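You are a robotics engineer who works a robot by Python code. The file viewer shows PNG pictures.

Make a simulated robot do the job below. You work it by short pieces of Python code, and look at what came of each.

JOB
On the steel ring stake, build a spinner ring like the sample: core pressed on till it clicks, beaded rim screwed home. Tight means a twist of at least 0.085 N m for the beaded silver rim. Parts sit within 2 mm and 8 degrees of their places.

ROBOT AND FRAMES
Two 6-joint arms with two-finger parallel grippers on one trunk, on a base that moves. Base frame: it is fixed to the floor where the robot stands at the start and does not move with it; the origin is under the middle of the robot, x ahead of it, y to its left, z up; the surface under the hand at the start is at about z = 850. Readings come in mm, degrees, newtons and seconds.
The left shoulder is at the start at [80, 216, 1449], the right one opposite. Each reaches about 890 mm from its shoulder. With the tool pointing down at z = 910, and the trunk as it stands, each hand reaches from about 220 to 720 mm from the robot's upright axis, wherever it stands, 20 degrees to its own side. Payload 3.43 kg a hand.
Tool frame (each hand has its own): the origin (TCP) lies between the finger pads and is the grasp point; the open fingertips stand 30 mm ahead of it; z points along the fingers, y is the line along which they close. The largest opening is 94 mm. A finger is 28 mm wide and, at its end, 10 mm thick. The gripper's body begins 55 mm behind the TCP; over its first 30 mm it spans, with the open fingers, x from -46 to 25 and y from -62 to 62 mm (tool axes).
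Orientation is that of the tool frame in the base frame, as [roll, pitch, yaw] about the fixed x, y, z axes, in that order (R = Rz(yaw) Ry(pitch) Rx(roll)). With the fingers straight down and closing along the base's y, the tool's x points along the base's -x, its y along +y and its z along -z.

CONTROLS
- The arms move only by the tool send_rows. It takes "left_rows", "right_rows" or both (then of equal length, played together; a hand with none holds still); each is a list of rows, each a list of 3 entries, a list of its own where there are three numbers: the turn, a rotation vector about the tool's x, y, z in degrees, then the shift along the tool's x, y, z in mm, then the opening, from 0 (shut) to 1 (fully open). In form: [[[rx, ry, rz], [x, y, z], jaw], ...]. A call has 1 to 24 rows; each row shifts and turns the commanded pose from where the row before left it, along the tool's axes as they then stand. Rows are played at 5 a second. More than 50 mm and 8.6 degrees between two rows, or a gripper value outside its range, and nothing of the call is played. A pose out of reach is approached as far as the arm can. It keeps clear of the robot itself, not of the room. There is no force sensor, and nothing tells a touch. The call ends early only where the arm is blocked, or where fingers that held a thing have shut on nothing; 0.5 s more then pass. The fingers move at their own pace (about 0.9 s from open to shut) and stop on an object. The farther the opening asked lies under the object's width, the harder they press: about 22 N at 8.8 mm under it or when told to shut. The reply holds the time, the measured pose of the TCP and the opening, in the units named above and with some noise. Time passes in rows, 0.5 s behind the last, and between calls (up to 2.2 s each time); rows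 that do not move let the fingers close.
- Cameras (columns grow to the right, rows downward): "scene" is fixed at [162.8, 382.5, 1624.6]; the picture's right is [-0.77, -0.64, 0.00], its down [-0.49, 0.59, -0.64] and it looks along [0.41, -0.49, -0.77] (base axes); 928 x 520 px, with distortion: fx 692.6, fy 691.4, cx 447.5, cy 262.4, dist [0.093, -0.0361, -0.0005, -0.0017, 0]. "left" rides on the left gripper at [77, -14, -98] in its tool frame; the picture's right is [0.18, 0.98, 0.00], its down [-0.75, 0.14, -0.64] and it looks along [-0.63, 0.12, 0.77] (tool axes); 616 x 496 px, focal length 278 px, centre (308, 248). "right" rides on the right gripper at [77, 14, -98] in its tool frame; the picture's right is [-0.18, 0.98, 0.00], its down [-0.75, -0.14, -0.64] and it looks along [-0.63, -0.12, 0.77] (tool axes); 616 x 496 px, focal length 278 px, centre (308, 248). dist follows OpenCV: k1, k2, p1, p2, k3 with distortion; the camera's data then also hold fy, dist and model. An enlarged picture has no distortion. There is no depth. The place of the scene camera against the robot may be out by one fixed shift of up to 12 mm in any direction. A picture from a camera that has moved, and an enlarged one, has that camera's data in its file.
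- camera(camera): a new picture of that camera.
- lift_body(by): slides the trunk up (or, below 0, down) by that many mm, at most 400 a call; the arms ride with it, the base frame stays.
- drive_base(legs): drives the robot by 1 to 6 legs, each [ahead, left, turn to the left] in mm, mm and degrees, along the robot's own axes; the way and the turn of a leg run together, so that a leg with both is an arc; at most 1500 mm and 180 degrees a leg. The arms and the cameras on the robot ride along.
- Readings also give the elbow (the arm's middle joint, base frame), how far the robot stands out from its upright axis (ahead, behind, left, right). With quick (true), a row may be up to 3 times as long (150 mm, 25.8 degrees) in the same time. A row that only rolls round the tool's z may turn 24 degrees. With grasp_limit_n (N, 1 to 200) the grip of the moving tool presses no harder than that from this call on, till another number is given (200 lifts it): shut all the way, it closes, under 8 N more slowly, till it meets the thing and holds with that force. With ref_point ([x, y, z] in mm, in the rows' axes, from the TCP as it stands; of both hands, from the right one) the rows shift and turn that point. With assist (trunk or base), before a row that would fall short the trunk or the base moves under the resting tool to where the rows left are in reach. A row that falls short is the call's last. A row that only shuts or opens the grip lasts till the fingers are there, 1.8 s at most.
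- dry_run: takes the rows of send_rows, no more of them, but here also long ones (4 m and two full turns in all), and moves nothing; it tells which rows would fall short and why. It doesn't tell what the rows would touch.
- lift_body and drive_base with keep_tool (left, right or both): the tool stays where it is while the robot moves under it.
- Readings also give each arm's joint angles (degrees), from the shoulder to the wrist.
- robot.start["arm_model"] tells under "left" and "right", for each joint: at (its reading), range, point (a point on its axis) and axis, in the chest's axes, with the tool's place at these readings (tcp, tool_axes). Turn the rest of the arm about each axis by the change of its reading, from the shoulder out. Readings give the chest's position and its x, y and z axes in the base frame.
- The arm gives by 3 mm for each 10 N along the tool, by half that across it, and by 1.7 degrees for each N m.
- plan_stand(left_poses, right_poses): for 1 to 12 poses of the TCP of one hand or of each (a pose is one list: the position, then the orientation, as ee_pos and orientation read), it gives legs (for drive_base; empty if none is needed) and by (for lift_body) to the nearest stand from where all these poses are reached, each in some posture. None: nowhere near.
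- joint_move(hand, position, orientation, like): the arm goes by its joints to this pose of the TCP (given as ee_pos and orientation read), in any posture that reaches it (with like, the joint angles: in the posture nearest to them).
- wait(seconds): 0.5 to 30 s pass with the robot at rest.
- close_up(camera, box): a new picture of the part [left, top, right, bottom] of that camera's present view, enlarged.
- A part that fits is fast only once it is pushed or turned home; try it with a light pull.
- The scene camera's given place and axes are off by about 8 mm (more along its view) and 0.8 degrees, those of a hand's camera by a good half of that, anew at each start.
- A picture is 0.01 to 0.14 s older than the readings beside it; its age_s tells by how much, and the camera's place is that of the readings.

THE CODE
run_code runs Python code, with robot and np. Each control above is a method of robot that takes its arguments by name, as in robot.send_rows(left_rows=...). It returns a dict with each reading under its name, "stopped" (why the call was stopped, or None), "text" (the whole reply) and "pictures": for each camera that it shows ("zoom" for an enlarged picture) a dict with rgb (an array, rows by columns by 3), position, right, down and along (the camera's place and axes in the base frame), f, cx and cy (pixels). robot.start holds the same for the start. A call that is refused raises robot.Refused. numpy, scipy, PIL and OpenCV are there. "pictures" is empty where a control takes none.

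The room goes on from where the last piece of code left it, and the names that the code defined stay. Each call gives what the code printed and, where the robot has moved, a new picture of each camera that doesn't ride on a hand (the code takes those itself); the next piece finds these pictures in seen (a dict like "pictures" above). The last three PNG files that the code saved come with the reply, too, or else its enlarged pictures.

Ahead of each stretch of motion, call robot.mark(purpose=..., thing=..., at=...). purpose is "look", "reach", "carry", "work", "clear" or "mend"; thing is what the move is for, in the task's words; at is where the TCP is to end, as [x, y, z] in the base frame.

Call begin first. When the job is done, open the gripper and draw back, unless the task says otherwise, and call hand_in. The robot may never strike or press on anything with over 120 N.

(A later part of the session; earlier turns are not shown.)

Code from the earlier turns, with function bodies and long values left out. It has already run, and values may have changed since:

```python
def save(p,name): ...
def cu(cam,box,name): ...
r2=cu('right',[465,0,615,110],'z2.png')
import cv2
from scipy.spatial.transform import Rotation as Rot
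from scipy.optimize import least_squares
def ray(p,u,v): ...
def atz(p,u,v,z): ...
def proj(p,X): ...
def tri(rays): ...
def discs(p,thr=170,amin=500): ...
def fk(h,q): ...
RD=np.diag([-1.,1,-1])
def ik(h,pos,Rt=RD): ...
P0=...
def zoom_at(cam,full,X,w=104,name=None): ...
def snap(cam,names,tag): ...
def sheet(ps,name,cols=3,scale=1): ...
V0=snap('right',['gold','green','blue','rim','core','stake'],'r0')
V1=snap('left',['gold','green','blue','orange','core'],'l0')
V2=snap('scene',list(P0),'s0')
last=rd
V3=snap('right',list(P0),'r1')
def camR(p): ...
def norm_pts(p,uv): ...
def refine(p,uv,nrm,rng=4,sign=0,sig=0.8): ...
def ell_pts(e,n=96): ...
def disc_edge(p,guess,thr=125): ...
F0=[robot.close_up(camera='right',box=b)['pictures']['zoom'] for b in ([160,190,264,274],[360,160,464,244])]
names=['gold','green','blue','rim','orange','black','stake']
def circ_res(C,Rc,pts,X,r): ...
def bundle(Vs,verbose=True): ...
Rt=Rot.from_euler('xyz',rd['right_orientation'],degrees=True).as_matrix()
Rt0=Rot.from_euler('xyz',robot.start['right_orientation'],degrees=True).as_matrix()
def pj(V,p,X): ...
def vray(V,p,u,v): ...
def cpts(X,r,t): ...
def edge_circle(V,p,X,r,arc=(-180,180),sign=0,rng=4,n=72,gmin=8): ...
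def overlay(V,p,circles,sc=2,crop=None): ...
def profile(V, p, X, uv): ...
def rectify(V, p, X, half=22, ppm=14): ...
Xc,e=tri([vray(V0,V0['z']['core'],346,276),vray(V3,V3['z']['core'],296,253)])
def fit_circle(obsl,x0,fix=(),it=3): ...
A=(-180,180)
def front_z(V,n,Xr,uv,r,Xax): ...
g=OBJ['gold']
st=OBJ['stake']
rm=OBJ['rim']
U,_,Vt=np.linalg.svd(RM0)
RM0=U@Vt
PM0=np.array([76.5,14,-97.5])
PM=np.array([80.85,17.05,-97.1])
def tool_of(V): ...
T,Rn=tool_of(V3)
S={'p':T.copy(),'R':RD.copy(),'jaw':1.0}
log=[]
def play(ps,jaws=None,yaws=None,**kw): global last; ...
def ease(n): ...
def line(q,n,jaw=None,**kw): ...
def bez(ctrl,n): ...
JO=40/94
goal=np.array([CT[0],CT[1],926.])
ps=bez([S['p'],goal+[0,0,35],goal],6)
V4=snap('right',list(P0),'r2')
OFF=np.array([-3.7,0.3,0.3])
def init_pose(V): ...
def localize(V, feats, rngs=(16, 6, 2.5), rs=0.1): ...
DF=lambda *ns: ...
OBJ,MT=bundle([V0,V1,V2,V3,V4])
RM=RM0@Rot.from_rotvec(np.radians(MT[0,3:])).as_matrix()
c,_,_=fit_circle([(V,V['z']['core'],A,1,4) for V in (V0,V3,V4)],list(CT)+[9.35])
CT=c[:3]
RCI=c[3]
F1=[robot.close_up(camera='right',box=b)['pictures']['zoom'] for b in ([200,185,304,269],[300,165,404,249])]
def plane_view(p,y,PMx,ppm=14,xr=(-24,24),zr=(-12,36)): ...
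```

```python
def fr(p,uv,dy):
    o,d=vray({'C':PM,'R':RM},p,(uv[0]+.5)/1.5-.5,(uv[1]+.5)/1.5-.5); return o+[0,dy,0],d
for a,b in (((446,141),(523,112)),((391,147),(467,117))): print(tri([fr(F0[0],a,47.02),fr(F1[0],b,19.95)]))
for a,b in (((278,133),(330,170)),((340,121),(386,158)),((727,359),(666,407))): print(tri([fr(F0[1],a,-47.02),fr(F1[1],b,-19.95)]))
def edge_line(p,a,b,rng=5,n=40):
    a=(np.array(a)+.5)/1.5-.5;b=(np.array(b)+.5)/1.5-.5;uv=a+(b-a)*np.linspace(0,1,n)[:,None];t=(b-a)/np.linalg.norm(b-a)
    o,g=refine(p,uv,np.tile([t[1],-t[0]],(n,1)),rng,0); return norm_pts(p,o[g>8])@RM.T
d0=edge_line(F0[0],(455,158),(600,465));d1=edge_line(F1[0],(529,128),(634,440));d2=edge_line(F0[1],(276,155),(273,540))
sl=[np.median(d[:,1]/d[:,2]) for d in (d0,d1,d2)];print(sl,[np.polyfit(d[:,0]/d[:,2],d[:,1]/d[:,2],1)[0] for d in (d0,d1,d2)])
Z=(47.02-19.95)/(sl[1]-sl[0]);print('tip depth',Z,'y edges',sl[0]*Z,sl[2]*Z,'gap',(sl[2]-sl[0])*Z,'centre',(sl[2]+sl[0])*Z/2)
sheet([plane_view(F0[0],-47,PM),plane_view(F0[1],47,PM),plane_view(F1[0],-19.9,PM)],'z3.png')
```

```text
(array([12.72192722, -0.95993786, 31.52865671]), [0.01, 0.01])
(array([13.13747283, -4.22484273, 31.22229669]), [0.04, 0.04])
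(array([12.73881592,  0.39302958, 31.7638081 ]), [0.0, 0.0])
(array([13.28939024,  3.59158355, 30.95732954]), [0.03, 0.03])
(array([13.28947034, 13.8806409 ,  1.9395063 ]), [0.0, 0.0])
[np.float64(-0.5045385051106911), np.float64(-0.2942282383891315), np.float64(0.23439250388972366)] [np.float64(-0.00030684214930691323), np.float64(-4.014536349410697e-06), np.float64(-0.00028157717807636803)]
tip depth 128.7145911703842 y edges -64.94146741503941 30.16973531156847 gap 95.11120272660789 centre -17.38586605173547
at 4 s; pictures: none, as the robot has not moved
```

View /workdir/runs/start0/z3.png

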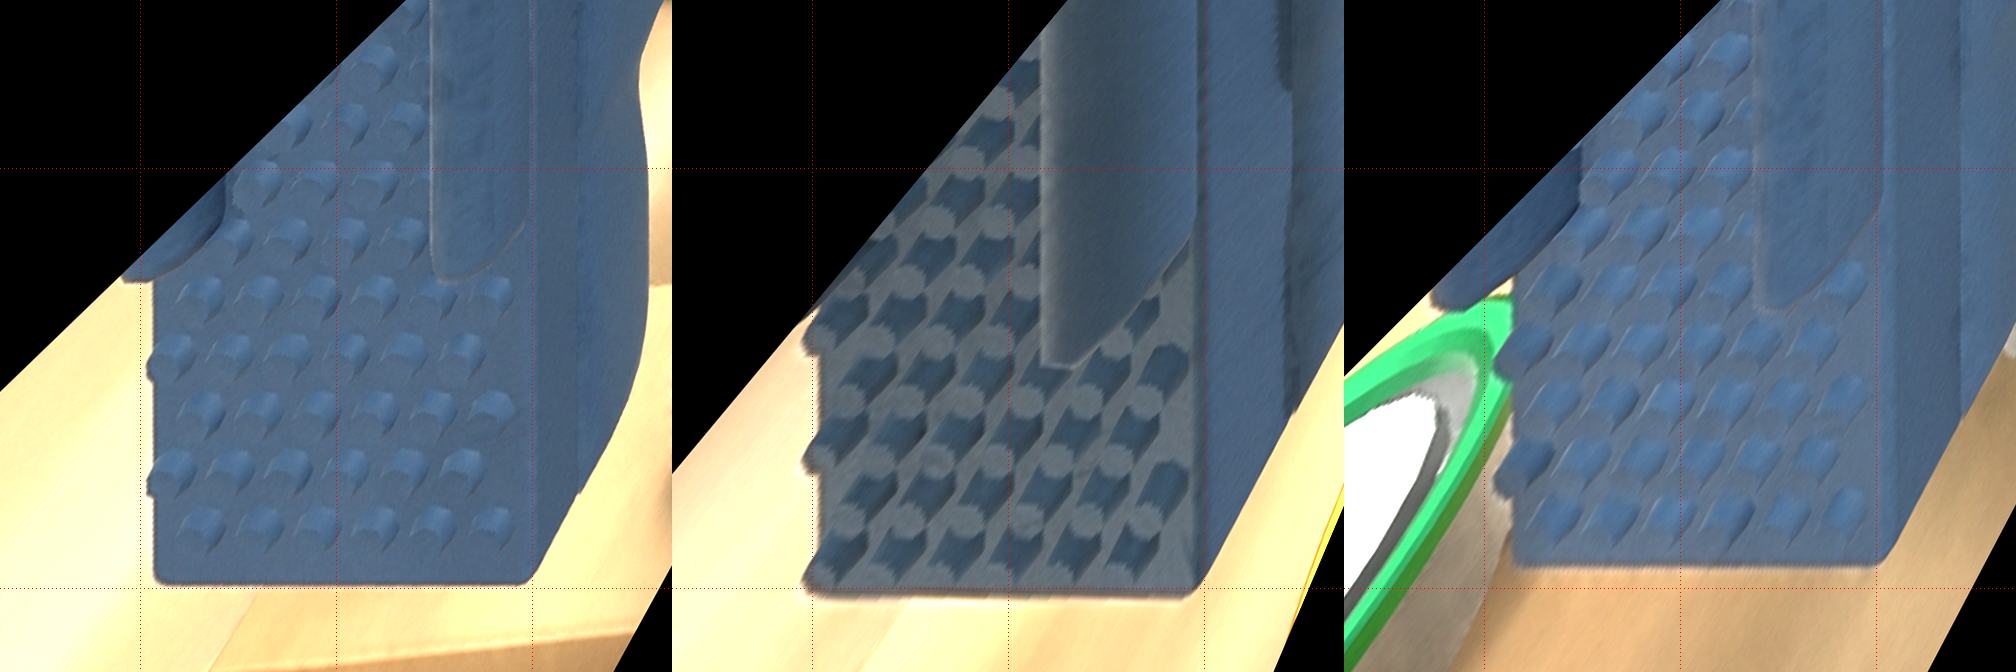

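```python
PM=np.array([81.5,17.39,-98.7])
T,Rn=tool_of(V4);print(T,T-S['p'])
S['p']=T.copy(); OFF=np.array([-4.0,0.4,1.4])
robot.mark(purpose='reach',thing='core',at=(np.array([CT[0],CT[1],902])+OFF).tolist())
line([CT[0],CT[1],902.0],4)
V5=snap('right',['green','blue','orange','rim','core','stake'],'r3'); save(V5['full'],'r.png')
T,Rn=localize(V5,DF('green','rim','stake')+[('core','coretop',np.r_[CT,RCI],A,1)])
print('core in tool',Rn.T@(CT-T))
sheet(list(V5['z'].values()),'z1.png')
```

```text
[600.72362904  45.47385564 925.78844247] [-1.07637096 -0.48614436 -0.21155753]
t 5.0 cmd [597.8  46.3 903.4] read [597.5, 44.0, 902.4] [-179.9, -0.3, 180.0] open 39.8 q [-14.5, 15.6, 0.0, 80.7, -0.1, -96.5, 14.4] stopped None
loc [-0.1   0.13  0.35 -0.   -0.04  0.01] green:72/0.03 rim:50/0.02 stake:72/0.01 coretop:72/0.02
  tool [601.85  44.46 900.59] [-0.07  0.19 -0.01] tool-cmd [ 0.07 -1.46 -1.41]
core in tool [ 0.02688638  1.47340957 12.63040696]
at 5 s; pictures: scene, r.png, z1.png
```

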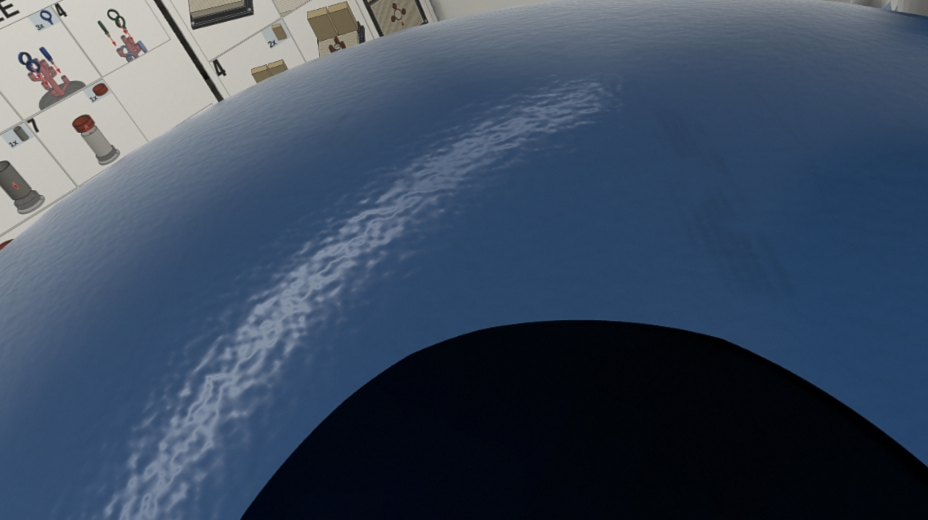

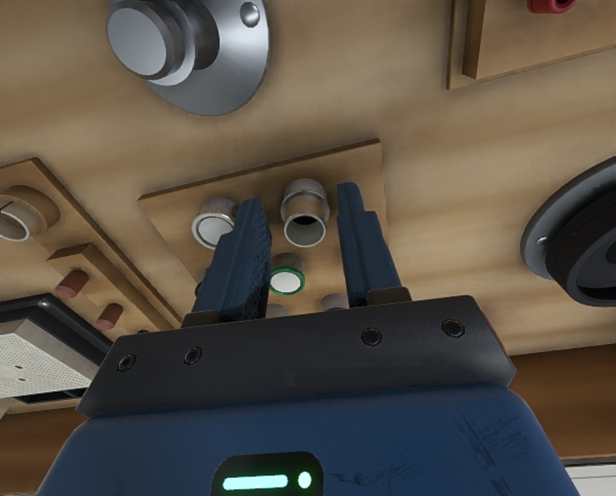

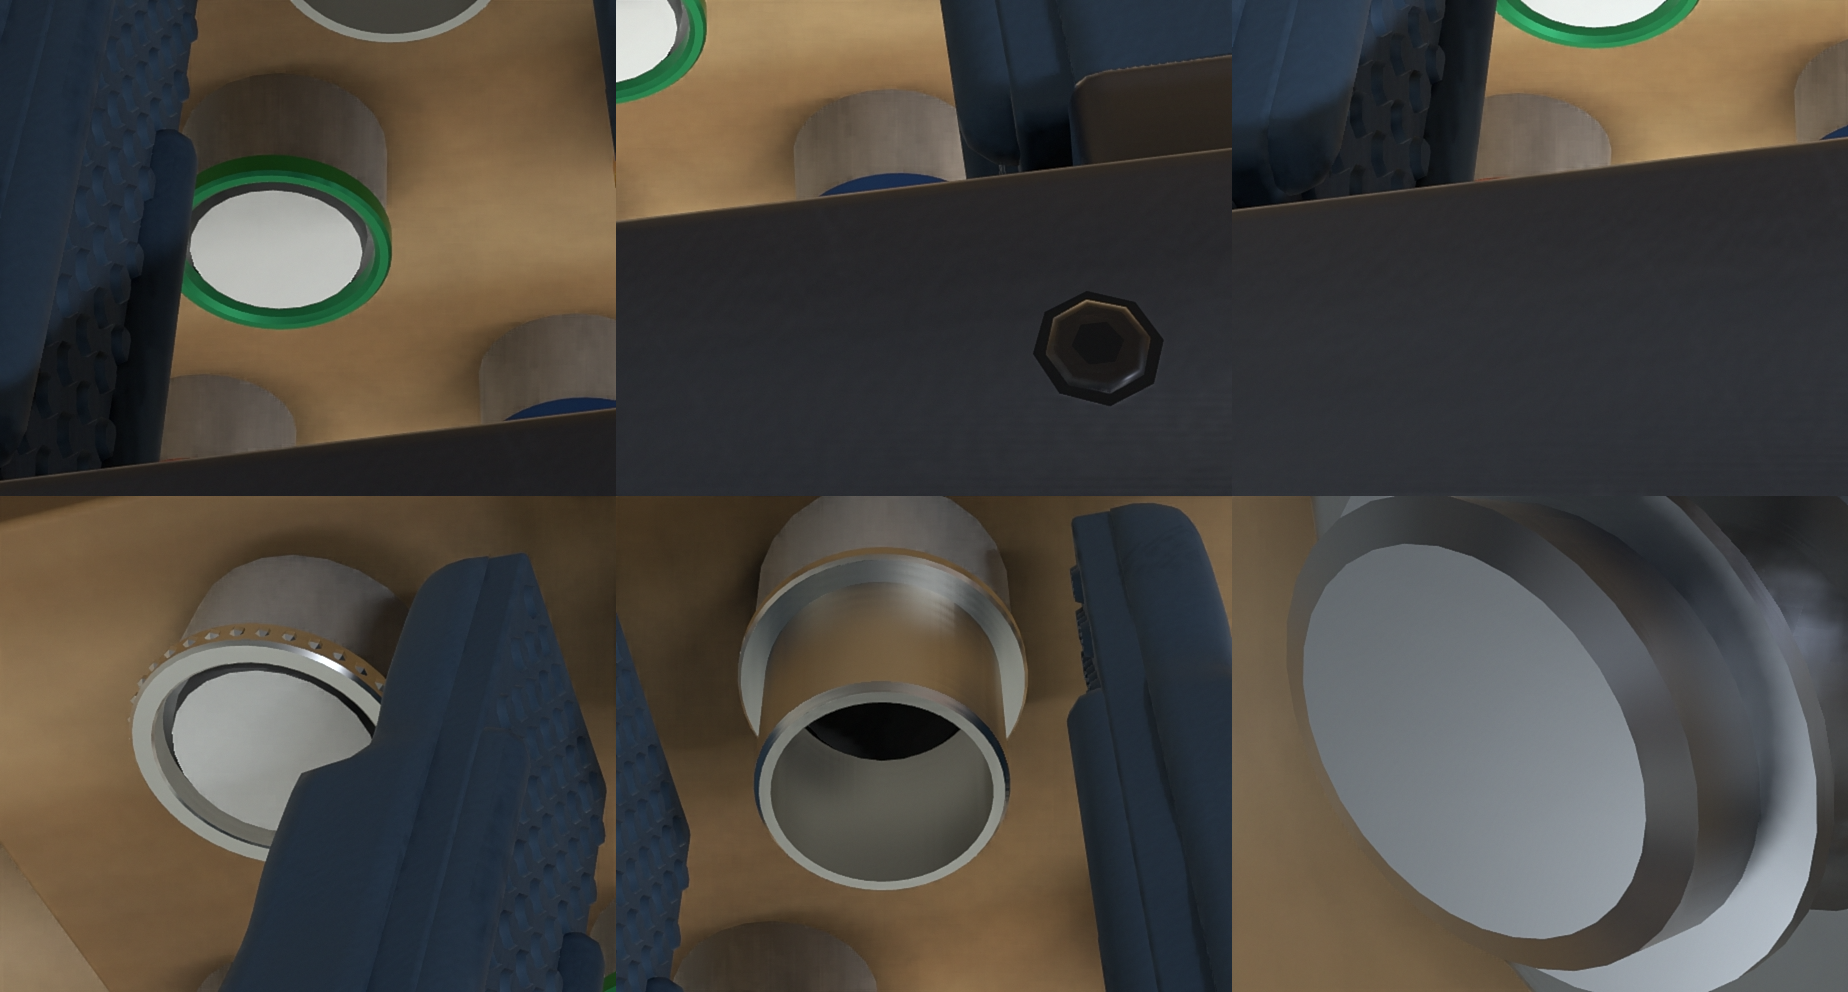

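```python
S['p']=T.copy()
line([CT[0],CT[1],901.9],1)
V6=snap('right',['green','rim','core','stake'],'r4')
T,Rn=localize(V6,DF('green','rim','stake')+[('core','coretop',np.r_[CT,RCI],A,1)])
print('core in tool',Rn.T@(CT-T)); print(last['text'])
```

```text
t 5.5 cmd [597.8  46.3 903.3] read [598.0, 45.9, 903.6] [-179.9, -0.2, 180.0] open 39.8 q [-14.6, 15.7, 0.0, 80.8, -0.1, -96.7, 14.6] stopped None
loc [ 0.7   0.31  0.94 -0.06  0.01  0.06] green:61/0.03 rim:55/0.02 stake:72/0.01 coretop:72/0.01
  tool [602.38  45.86 902.4 ] [-0.05  0.17 -0.01] tool-cmd [ 0.6  -0.05  0.5 ]
core in tool [ 0.55827563  0.06182931 14.44639852]
time: 5.5
left_ee_pos: [569.7, 432.9, 998.7]
left_orientation: [-180.0, 0.2, -180.0]
left_opening: 93.9
left_joint angles: [9.6, 12.0, 0.0, 103.4, 0.0, -115.2, -9.6]
left_elbow: [269.5, 383.3, 1103.5]
right_ee_pos: [598.0, 45.9, 903.6]
right_orientation: [-179.9, -0.2, 180.0]
right_opening: 39.8
right_joint angles: [-14.6, 15.7, 0.0, 80.8, -0.1, -96.7, 14.6]
right_elbow: [289.1, -37.3, 1110.2]
right joints allow a turn about the tool's z of: [150.0, -180.0]
trunk travel left (down, up): [-780.0, 60.0]
robot x, y, heading: [82.9, 146.1, -0.1]
stands out: [566.0, 404.0, 362.0, 361.0]
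chest position: [79.7, 147.5, 1449.7]
chest axes: [[1.0, 0.0002, -0.0002], [-0.0002, 1.0, 0.0], [0.0002, 0.0, 1.0]]
at 6 s; pictures: scene, 079_zoom.png, 080_zoom.png, 081_zoom.png
```

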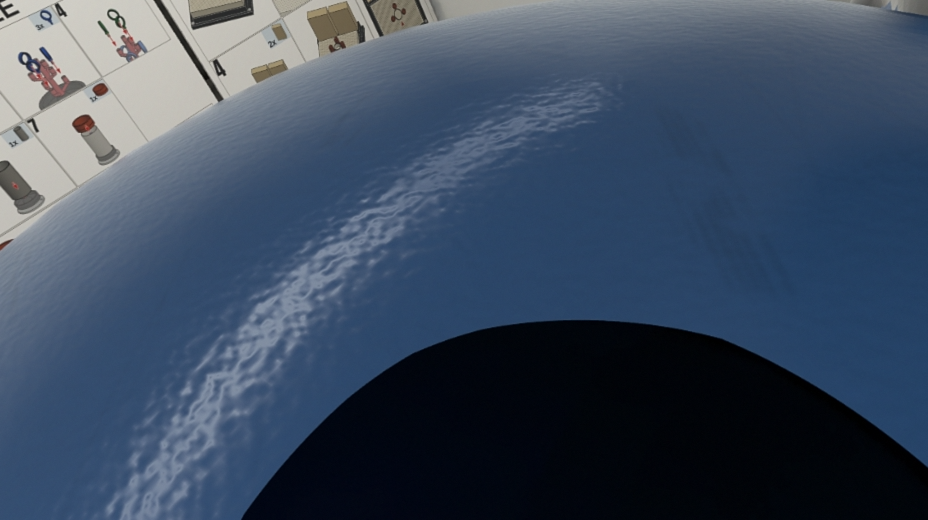

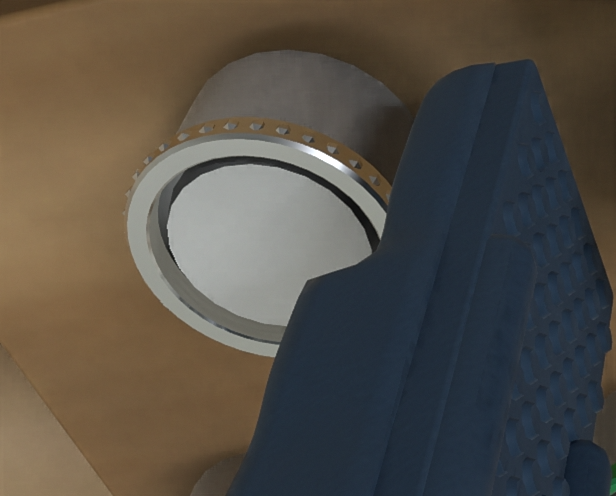

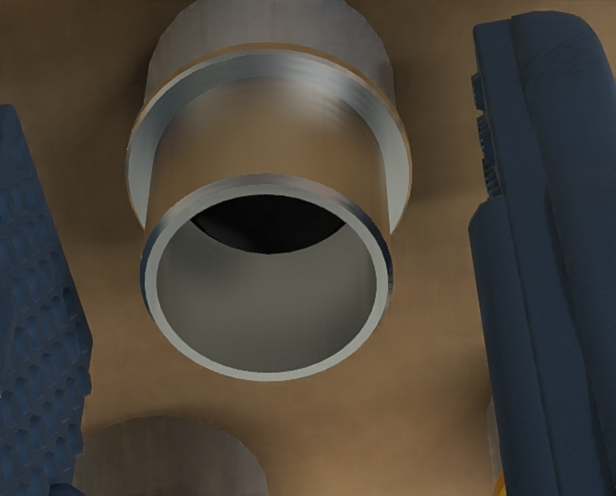

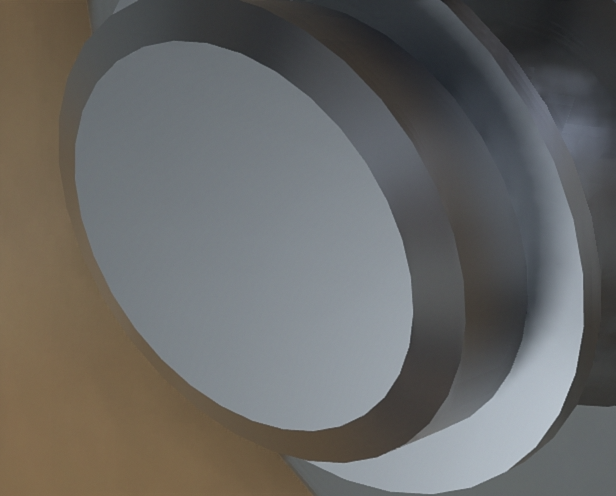

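```python
S['p']=(S['p']+T)/2
play([S['p']],jaws=[0.0],grasp_limit_n=22)
assert 17<last['right_opening']<23.5
ST=OBJ['stake'].copy()
goal=np.array([ST[0]+0.5,ST[1],942.])
robot.mark(purpose='carry',thing='core',at=(np.array([ST[0]+.5,ST[1],927])+OFF).tolist())
ps=bez([S['p'],S['p']+[0,0,35],S['p']+[0,0,65],goal+[0,0,30],goal],9)
play(ps)
P0['stake']=ST[:3]+[0,0,4]; P0['sbase']=np.array([ST[0],ST[1],862.])
V7=snap('right',['green','rim','stake','gold','black'],'r5'); save(V7['full'],'r.png')
V7['z']['sbase']=zoom_at('right',V7['full'],P0['sbase'],170)
sheet(list(V7['z'].values()),'z1.png')
```

```text
t 6.5 cmd [598.1  46.3 903.6] read [598.0, 45.8, 903.2] [-179.9, -0.3, 180.0] open 25.2 q [-14.6, 15.7, 0.0, 80.8, -0.1, -96.6, 14.6] stopped None
Traceback (most recent call last):
  File "code19", line 4, in <module>
    assert 17<last['right_opening']<23.5
           ^^^^^^^^^^^^^^^^^^^^^^^^^^^^^
AssertionError
at 7 s; pictures: scene
```

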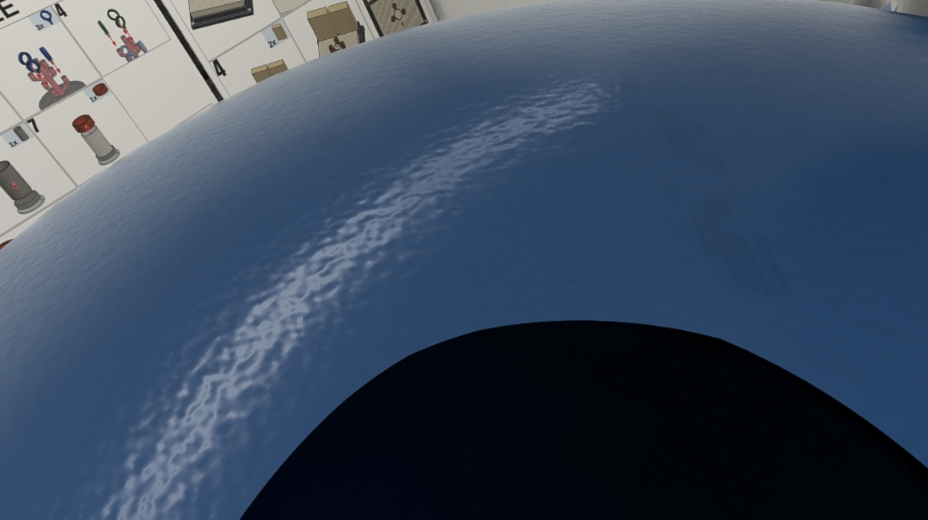

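```python
V7=snap('right',['green','rim','core','stake'],'r5')
T,Rn=localize(V7,DF('green','rim','stake'))
c,e,n=fit_circle([(V7,V7['z']['core'],A,1,12)],list(CT)+[RCI],fix=(3,));print(c,e,n,'in tool',Rn.T@(c[:3]-T))
c,e,n=fit_circle([(V7,V7['z']['core'],(-80,80),0,4)],[c[0],c[1],c[2]-16.86,13.06],fix=(3,));print(c,e,n,'in tool',Rn.T@(c[:3]-T))
sheet([np.clip(np.asarray(V7['z']['core']['rgb'])*1.5,0,255)],'z1.png',1,2)
```

```text
loc [ 0.75  0.35  1.09 -0.07  0.04  0.05] green:35/0.03 rim:72/0.02 stake:72/0.01
  tool [602.36  45.76 902.  ] [-0.06  0.22 -0.02] tool-cmd [ 0.28 -0.13 -0.15]
[601.39710908  45.60908575 888.06167745   9.3533702 ] 0.018 62 in tool [ 0.9087729  -0.13831607 13.94099866]
[601.69022831  45.52778573 870.68516572  13.06      ] 0.012 48 in tool [ 0.55040311 -0.20021998 31.31636707]
at 7 s; pictures: z1.png
```

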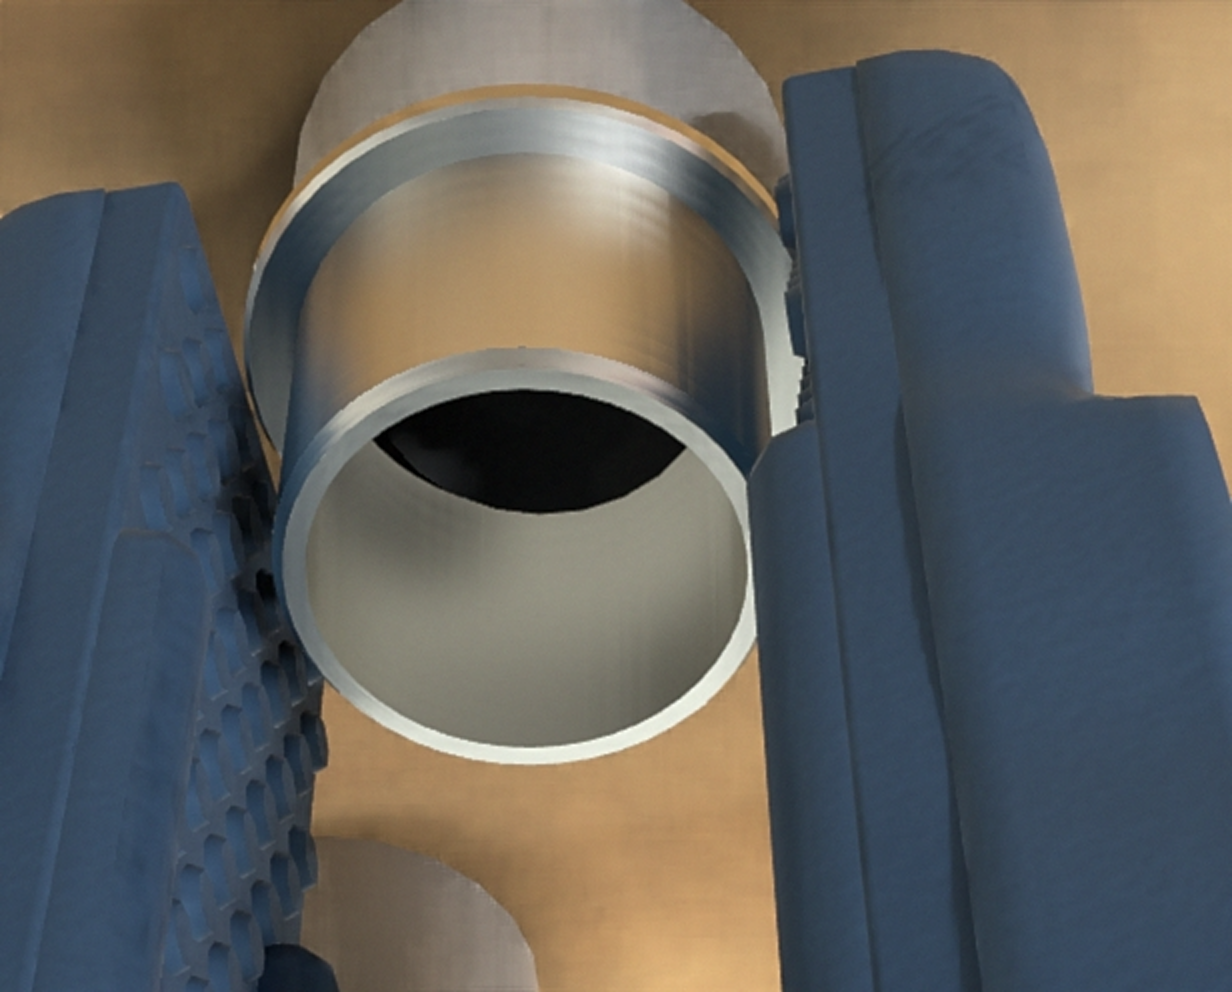

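```python
S['p']=T.copy()
q=np.array([601.9,45.7,904.0])
robot.mark(purpose='mend',thing='core',at=(q+OFF).tolist())
play([S['p'],q,q],jaws=[31/94,31/94,0.0],grasp_limit_n=22)
V7=snap('right',['green','rim','core','stake'],'r5')
T,Rn=localize(V7,DF('green','rim','stake'))
c,e,n=fit_circle([(V7,V7['z']['core'],A,1,12)],list(CT)+[RCI],fix=(3,));print(c,e,n,'in tool',Rn.T@(c[:3]-T))
c,e,n=fit_circle([(V7,V7['z']['core'],(-80,80),0,4)],[c[0],c[1],c[2]-16.86,13.06],fix=(3,));print(c,e,n,'in tool',Rn.T@(c[:3]-T))
sheet([np.clip(np.asarray(V7['z']['core']['rgb'])*1.5,0,255)],'z1.png',1,2)
```

```text
t 8.3 cmd [597.9  46.1 905.4] read [597.9, 45.3, 905.0] [-179.9, -0.3, 180.0] open 20.7 q [-14.6, 15.7, 0.0, 81.1, -0.1, -97.0, 14.5] stopped None
loc [ 0.03  0.06 -0.78  0.05  0.07  0.12] green:27/0.03 rim:72/0.02 stake:72/0.01
  tool [602.5   45.56 903.8 ] [-0.07  0.24 -0.02] tool-cmd [ 0.6  -0.14 -0.2 ]
[601.53022737  45.40225246 888.10855946   9.3533702 ] 0.015 39 in tool [ 0.90653995 -0.13832403 15.69132956]
[602.14695518  45.25744196 870.06682361  13.06      ] 0.01 42 in tool [ 0.2149065  -0.26109024 33.73051267]
at 8 s; pictures: scene, z1.png
```

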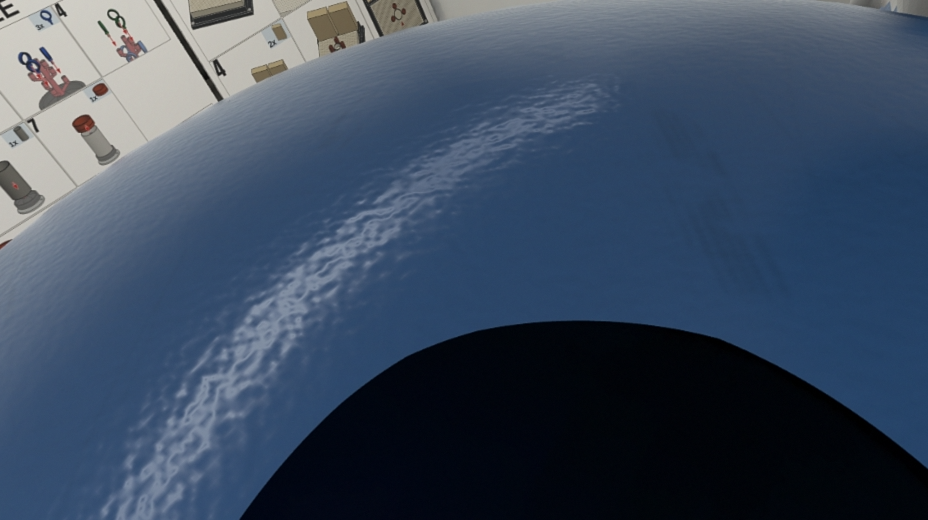

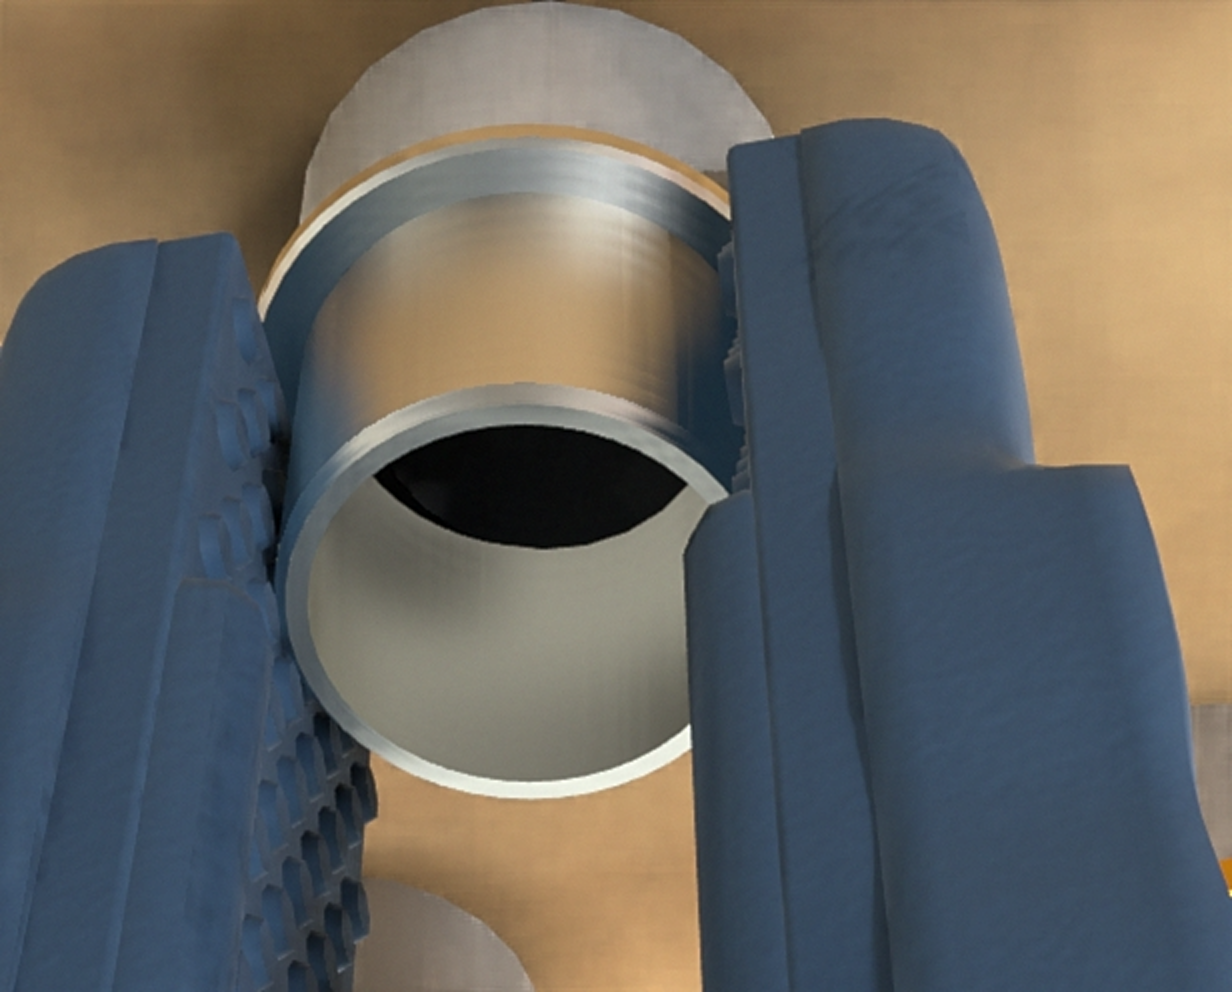

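```python
S['p']=T.copy()
ST=OBJ['stake'].copy()
goal=np.array([ST[0]+0.9,ST[1]+0.15,942.5])
robot.mark(purpose='carry',thing='core',at=(np.array([ST[0]+.9,ST[1],927])+OFF).tolist())
ps=bez([S['p'],S['p']+[0,0,35],S['p']+[0,0,65],goal+[0,0,32],goal],9)
play(ps)
P0['stake']=ST[:3]+[0,0,4]; P0['sbase']=np.array([ST[0],ST[1],862.])
V8=snap('right',['green','rim','stake','gold','black'],'r6'); save(V8['full'],'r.png')
V8['z']['sbase']=zoom_at('right',V8['full'],P0['sbase'],170)
sheet(list(V8['z'].values()),'z1.png')
```

```text
t 10.4 cmd [515.1  15.5 943.9] read [513.1, 15.6, 941.2] [-179.9, 0.0, -180.0] open 20.7 q [-13.3, 1.9, 0.0, 105.6, -0.1, -107.5, 13.3] stopped None
at 10 s; pictures: scene, r.png, z1.png
```

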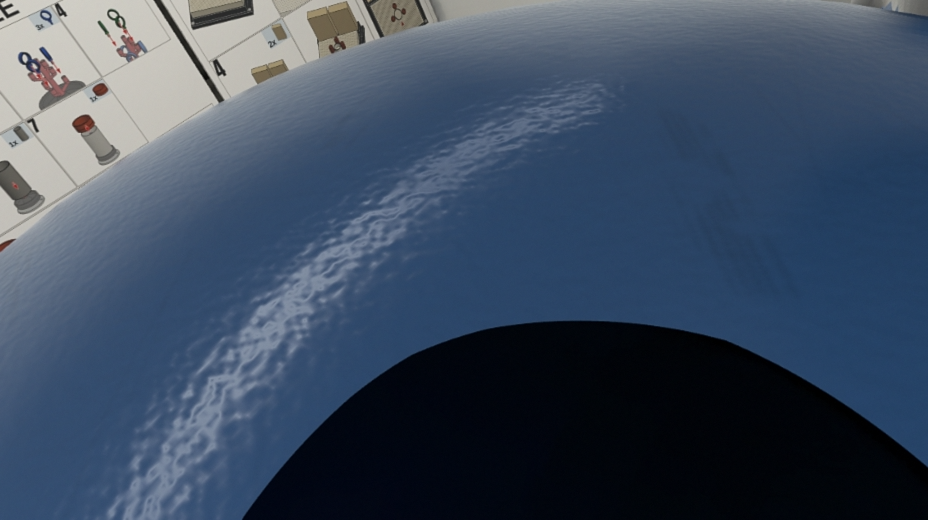

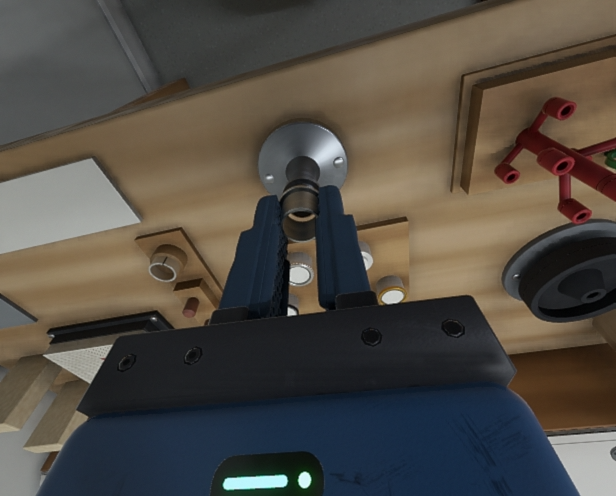

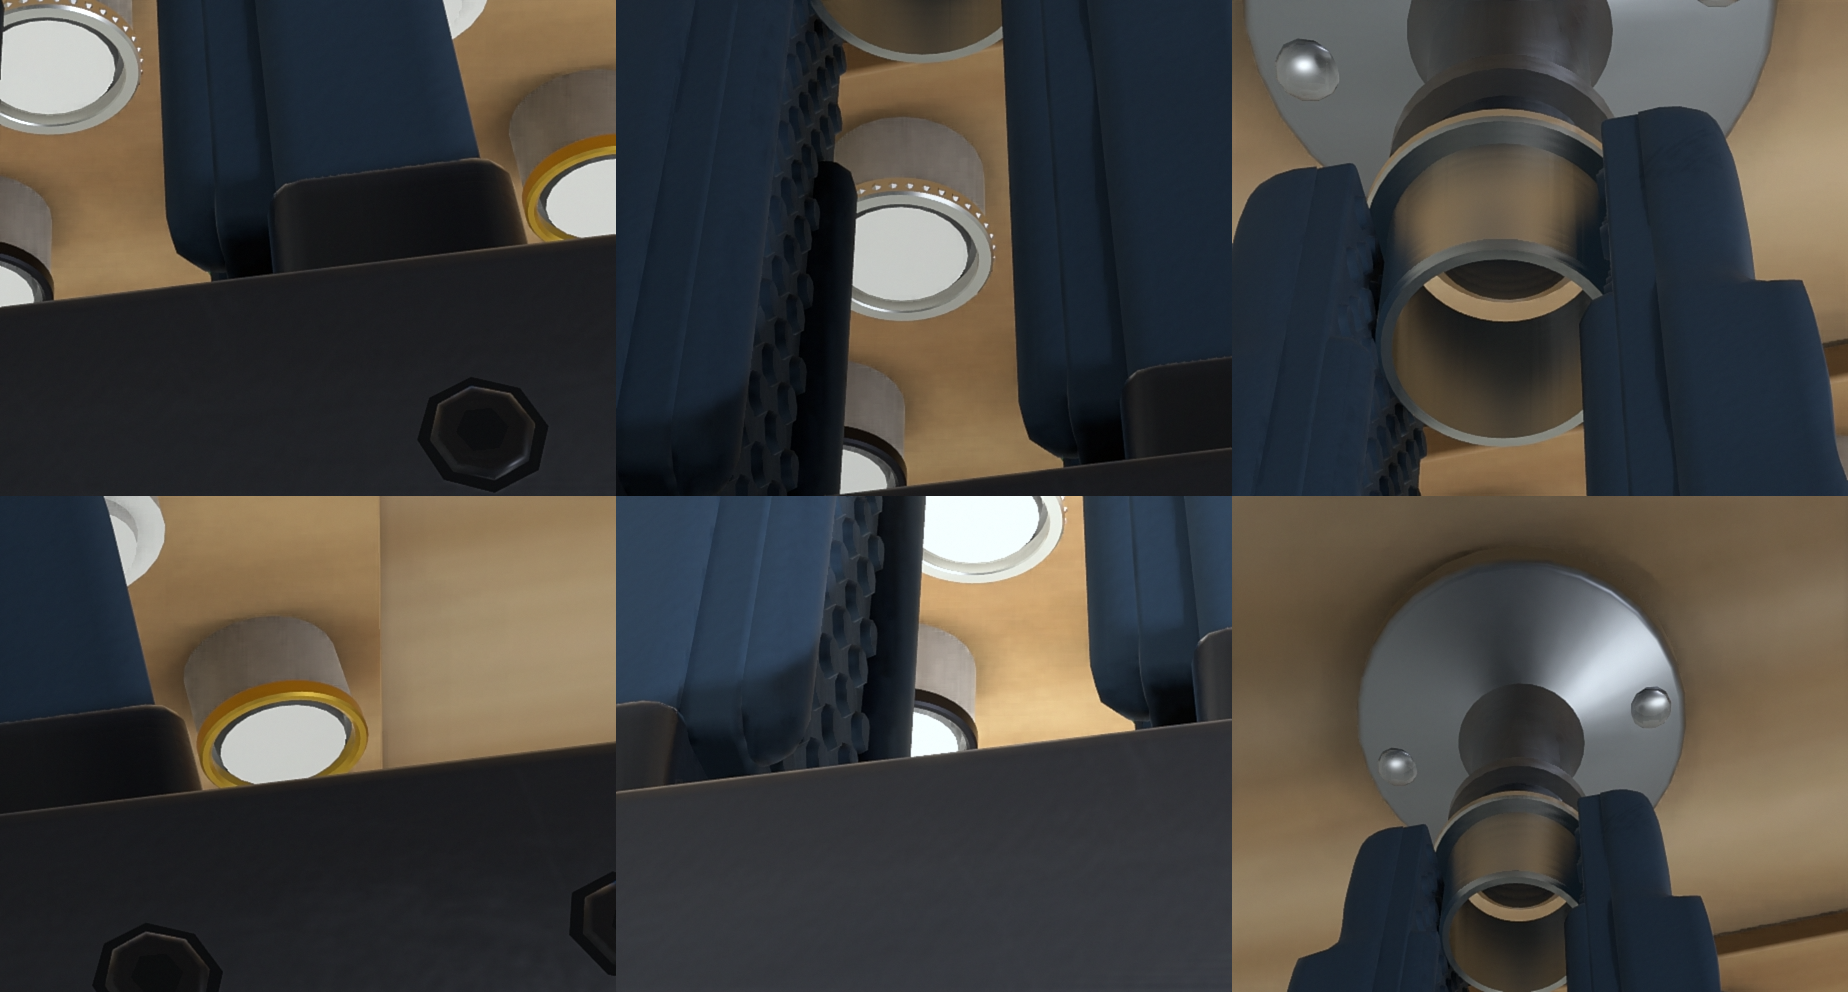

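```python
X,e=tri([vray(V2,V2['z']['stake'],469,357),(np.array([ST[0],ST[1],0]),np.array([0,0,1.]))]);print(X,e)
CONE,e,n=fit_circle([(V2,V2['z']['stake'],(-125,125),0,6),(V0,r2,(-120,120),0,6),(V4,V4['z']['stake'],(-100,100),0,8)],[ST[0],ST[1],X[2],12.6]);print('cone',CONE,e,n)
COL,e,n=fit_circle([(V0,V0['z']['stake'],(-130,130),0,5),(V2,V2['z']['stake'],(-130,130),0,4),(V4,V4['z']['stake'],(-100,100),0,6)],[ST[0],ST[1],893.2,12]);print('collar',COL,e,n)
COLB,e,n=fit_circle([(V0,V0['z']['stake'],(-80,80),0,5),(V2,V2['z']['stake'],(-80,80),0,4),(V4,V4['z']['stake'],(-50,50),0,6)],[ST[0],ST[1],890.3,12.03],fix=(0,1,3));print('collar bottom',COLB,e,n)
V8['z']['cone']=zoom_at('right',V8['full'],[ST[0],ST[1],875])
SF=[('cone','cone',CONE,(-115,115),1)]
T,Rn=localize(V8,DF('rim','gold','black')+SF)
c0=T+Rn@np.array([0.9,-0.14,15.7])
c,e,n=fit_circle([(V8,V8['z']['stake'],A,0,4)],list(c0)+[RCI],fix=(3,));print(c,e,n,'in tool',Rn.T@(c[:3]-T))
print('core bottom - stake top',c[:3]-[0,0,18.8]-ST[:3])
sheet([overlay(V8,V8['z']['cone'],[CONE,COL,COLB]),overlay(V8,V8['z']['stake'],[c,ST,[c[0],c[1],c[2]-18.8,RCI],[c[0],c[1],c[2]-16.86,13.06],[ST[0],ST[1],902.2,9.08]])],'z1.png',2)
```

```text
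[518.15532836  14.93830402 859.52305049] [0.07, 0.07]
cone [518.15775609  14.9682639  860.16093281  12.00318283] 0.027 205
collar [518.19484127  14.98882219 893.24885531  12.02803932] 0.02 184
collar bottom [518.20302411  14.98375384 890.21799333  12.03      ] 0.02 101
loc [-0.25 -0.38  0.17  0.03 -0.01  0.07] rim:54/0.03 gold:63/0.02 black:17/0.03 cone:65/0.02
  tool [517.45  15.26 941.47] [-0.02 -0.    0.01] tool-cmd [-1.65  0.12 -1.03]
[516.27683369  15.18009647 926.14951934   9.3533702 ] 0.012 47 in tool [ 1.17500072 -0.07304215 15.32222177]
core bottom - stake top [-1.92619042  0.19634263  3.09033288]
at 10 s; pictures: none, as the robot has not moved
```

View /workdir/runs/start0/z1.png

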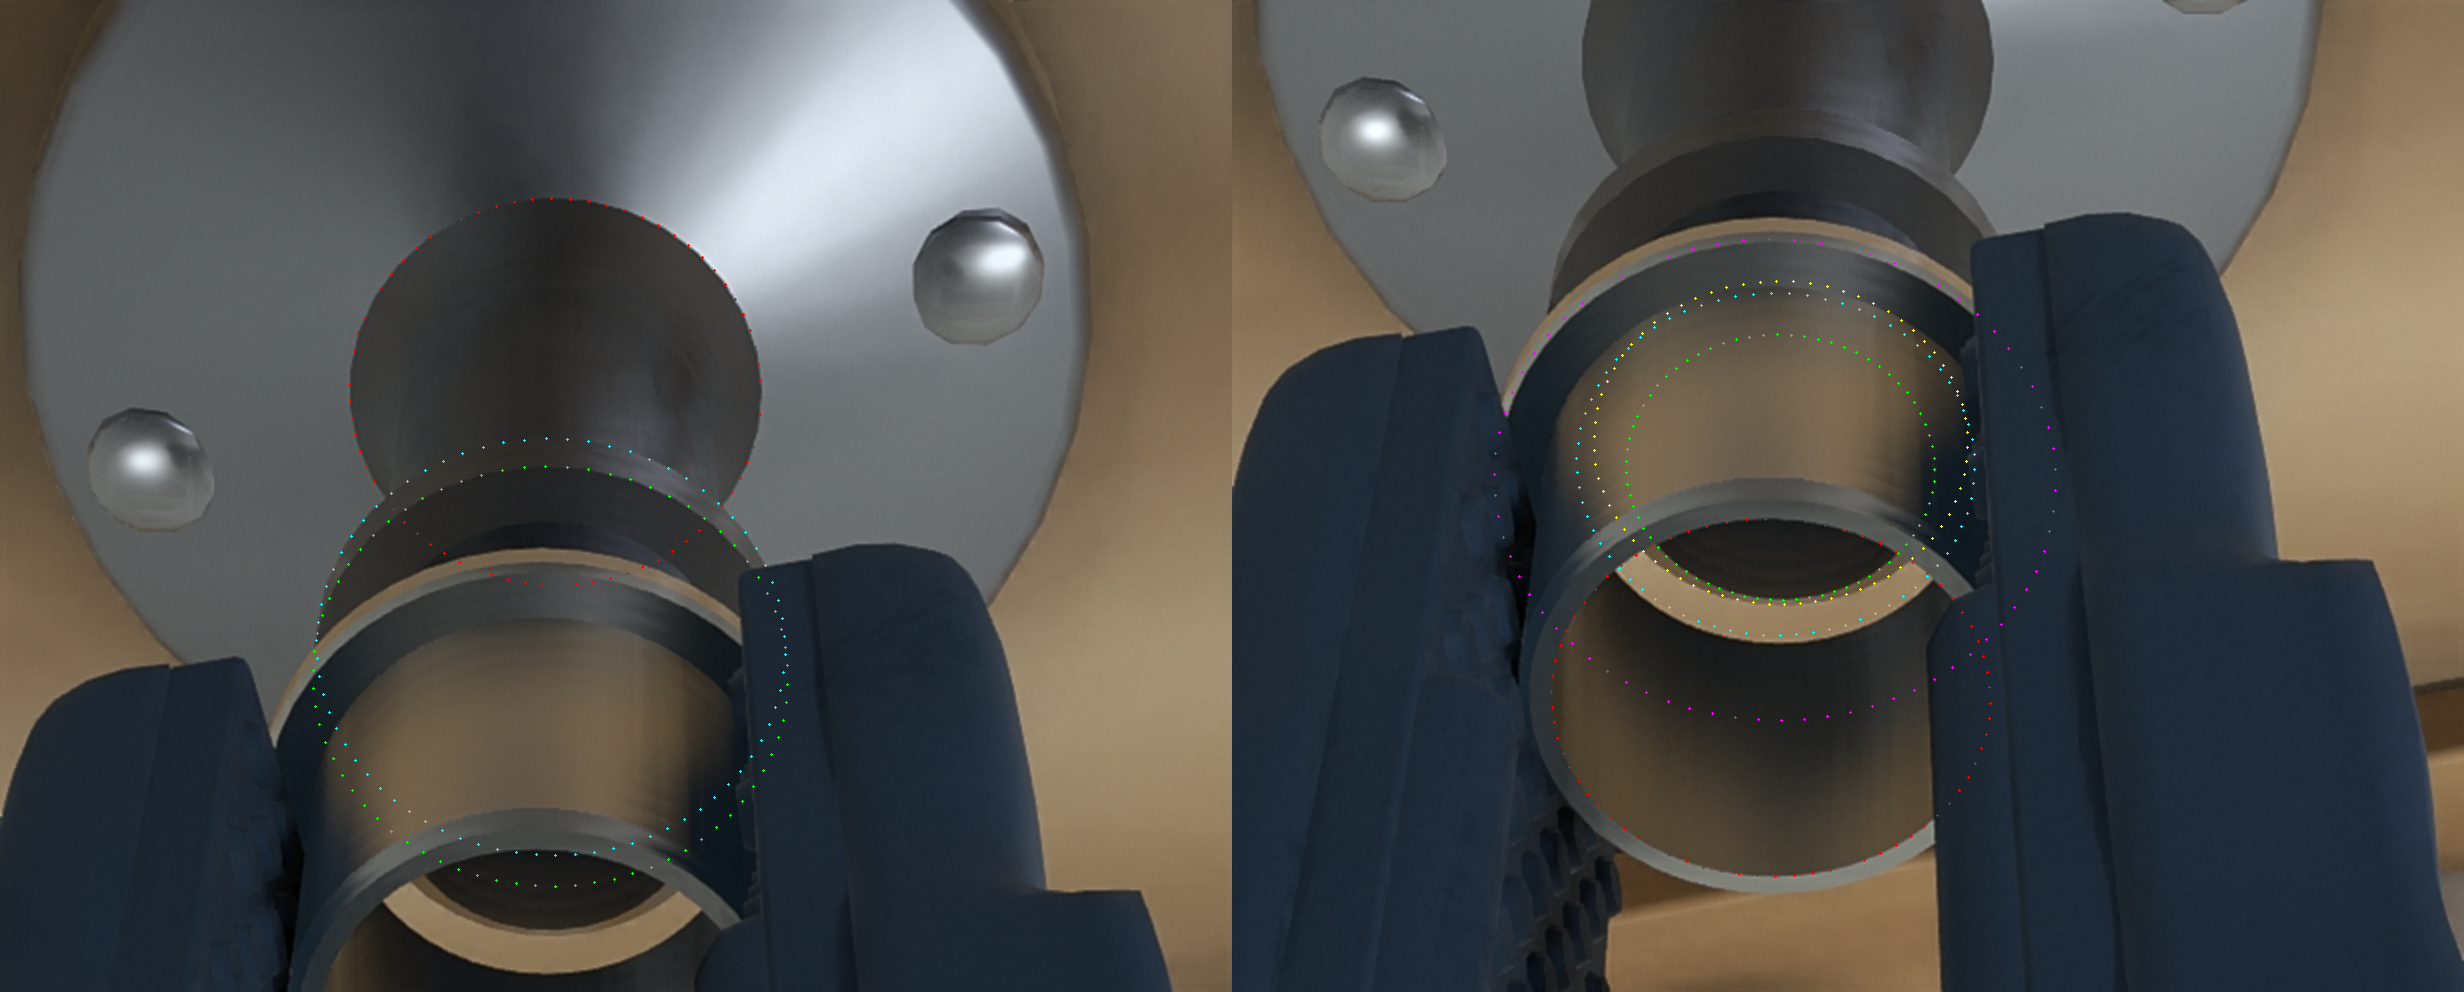

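```python
S['p']=T.copy()
xy=[ST[0]+1.0,ST[1]+0.1]
play([xy+[940.3],xy+[938.0],xy+[935.0],xy+[932.0],xy+[930.5]])
P0['cone']=np.array([ST[0],ST[1],875.])
def at_stake(tag,ds=('rim','gold','black')):
    V=snap('right',list(ds)+['stake','cone'],tag)
    T,R=localize(V,DF(*ds)+SF); return V,T,R
def core_fit(V,T,Rn,guess=None,rng=10):
    c0=T+Rn@CIN if guess is None else guess
    c,e,n=fit_circle([(V,V['z']['stake'],(-50,50),1,rng),(V,V['z']['stake'],(130,230),1,rng)],list(c0)+[RCI],fix=(0,3))
    c2,e2,n2=fit_circle([(V,V['z']['stake'],A,0,2.5)],c,fix=(3,))
    print('core top',np.round(c,2),e,n,'| free',np.round(c2,2),e2,n2,'in tool',np.round(Rn.T@(c[:3]-T),2)); return c
CIN=np.array([1.0,-0.1,15.6])
V,T,Rn=at_stake('r7'); c=core_fit(V,T,Rn)
sheet([overlay(V,V['z']['stake'],[c,ST,COL])],'a1.png',1)
```

```text
t 11.6 cmd [515.2  15.5 931.9] read [516.1, 15.1, 933.6] [-179.9, 0.0, -180.0] open 20.7 q [-13.2, 2.1, 0.0, 103.8, -0.1, -105.9, 13.2] stopped None
loc [-0.82  0.05 -0.07 -0.01  0.05  0.05] rim:52/0.03 gold:36/0.02 black:6/0.06 cone:57/0.02
  tool [520.06  15.09 932.62] [-0.02  0.01  0.02] tool-cmd [0.86 0.01 2.12]
core top [519.06  14.98 917.04   9.35] 0.015 144 | free [518.99  15.   917.13   9.35] 0.014 57 in tool [ 1.   -0.1  15.58]
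at 12 s; pictures: scene, a1.png
```

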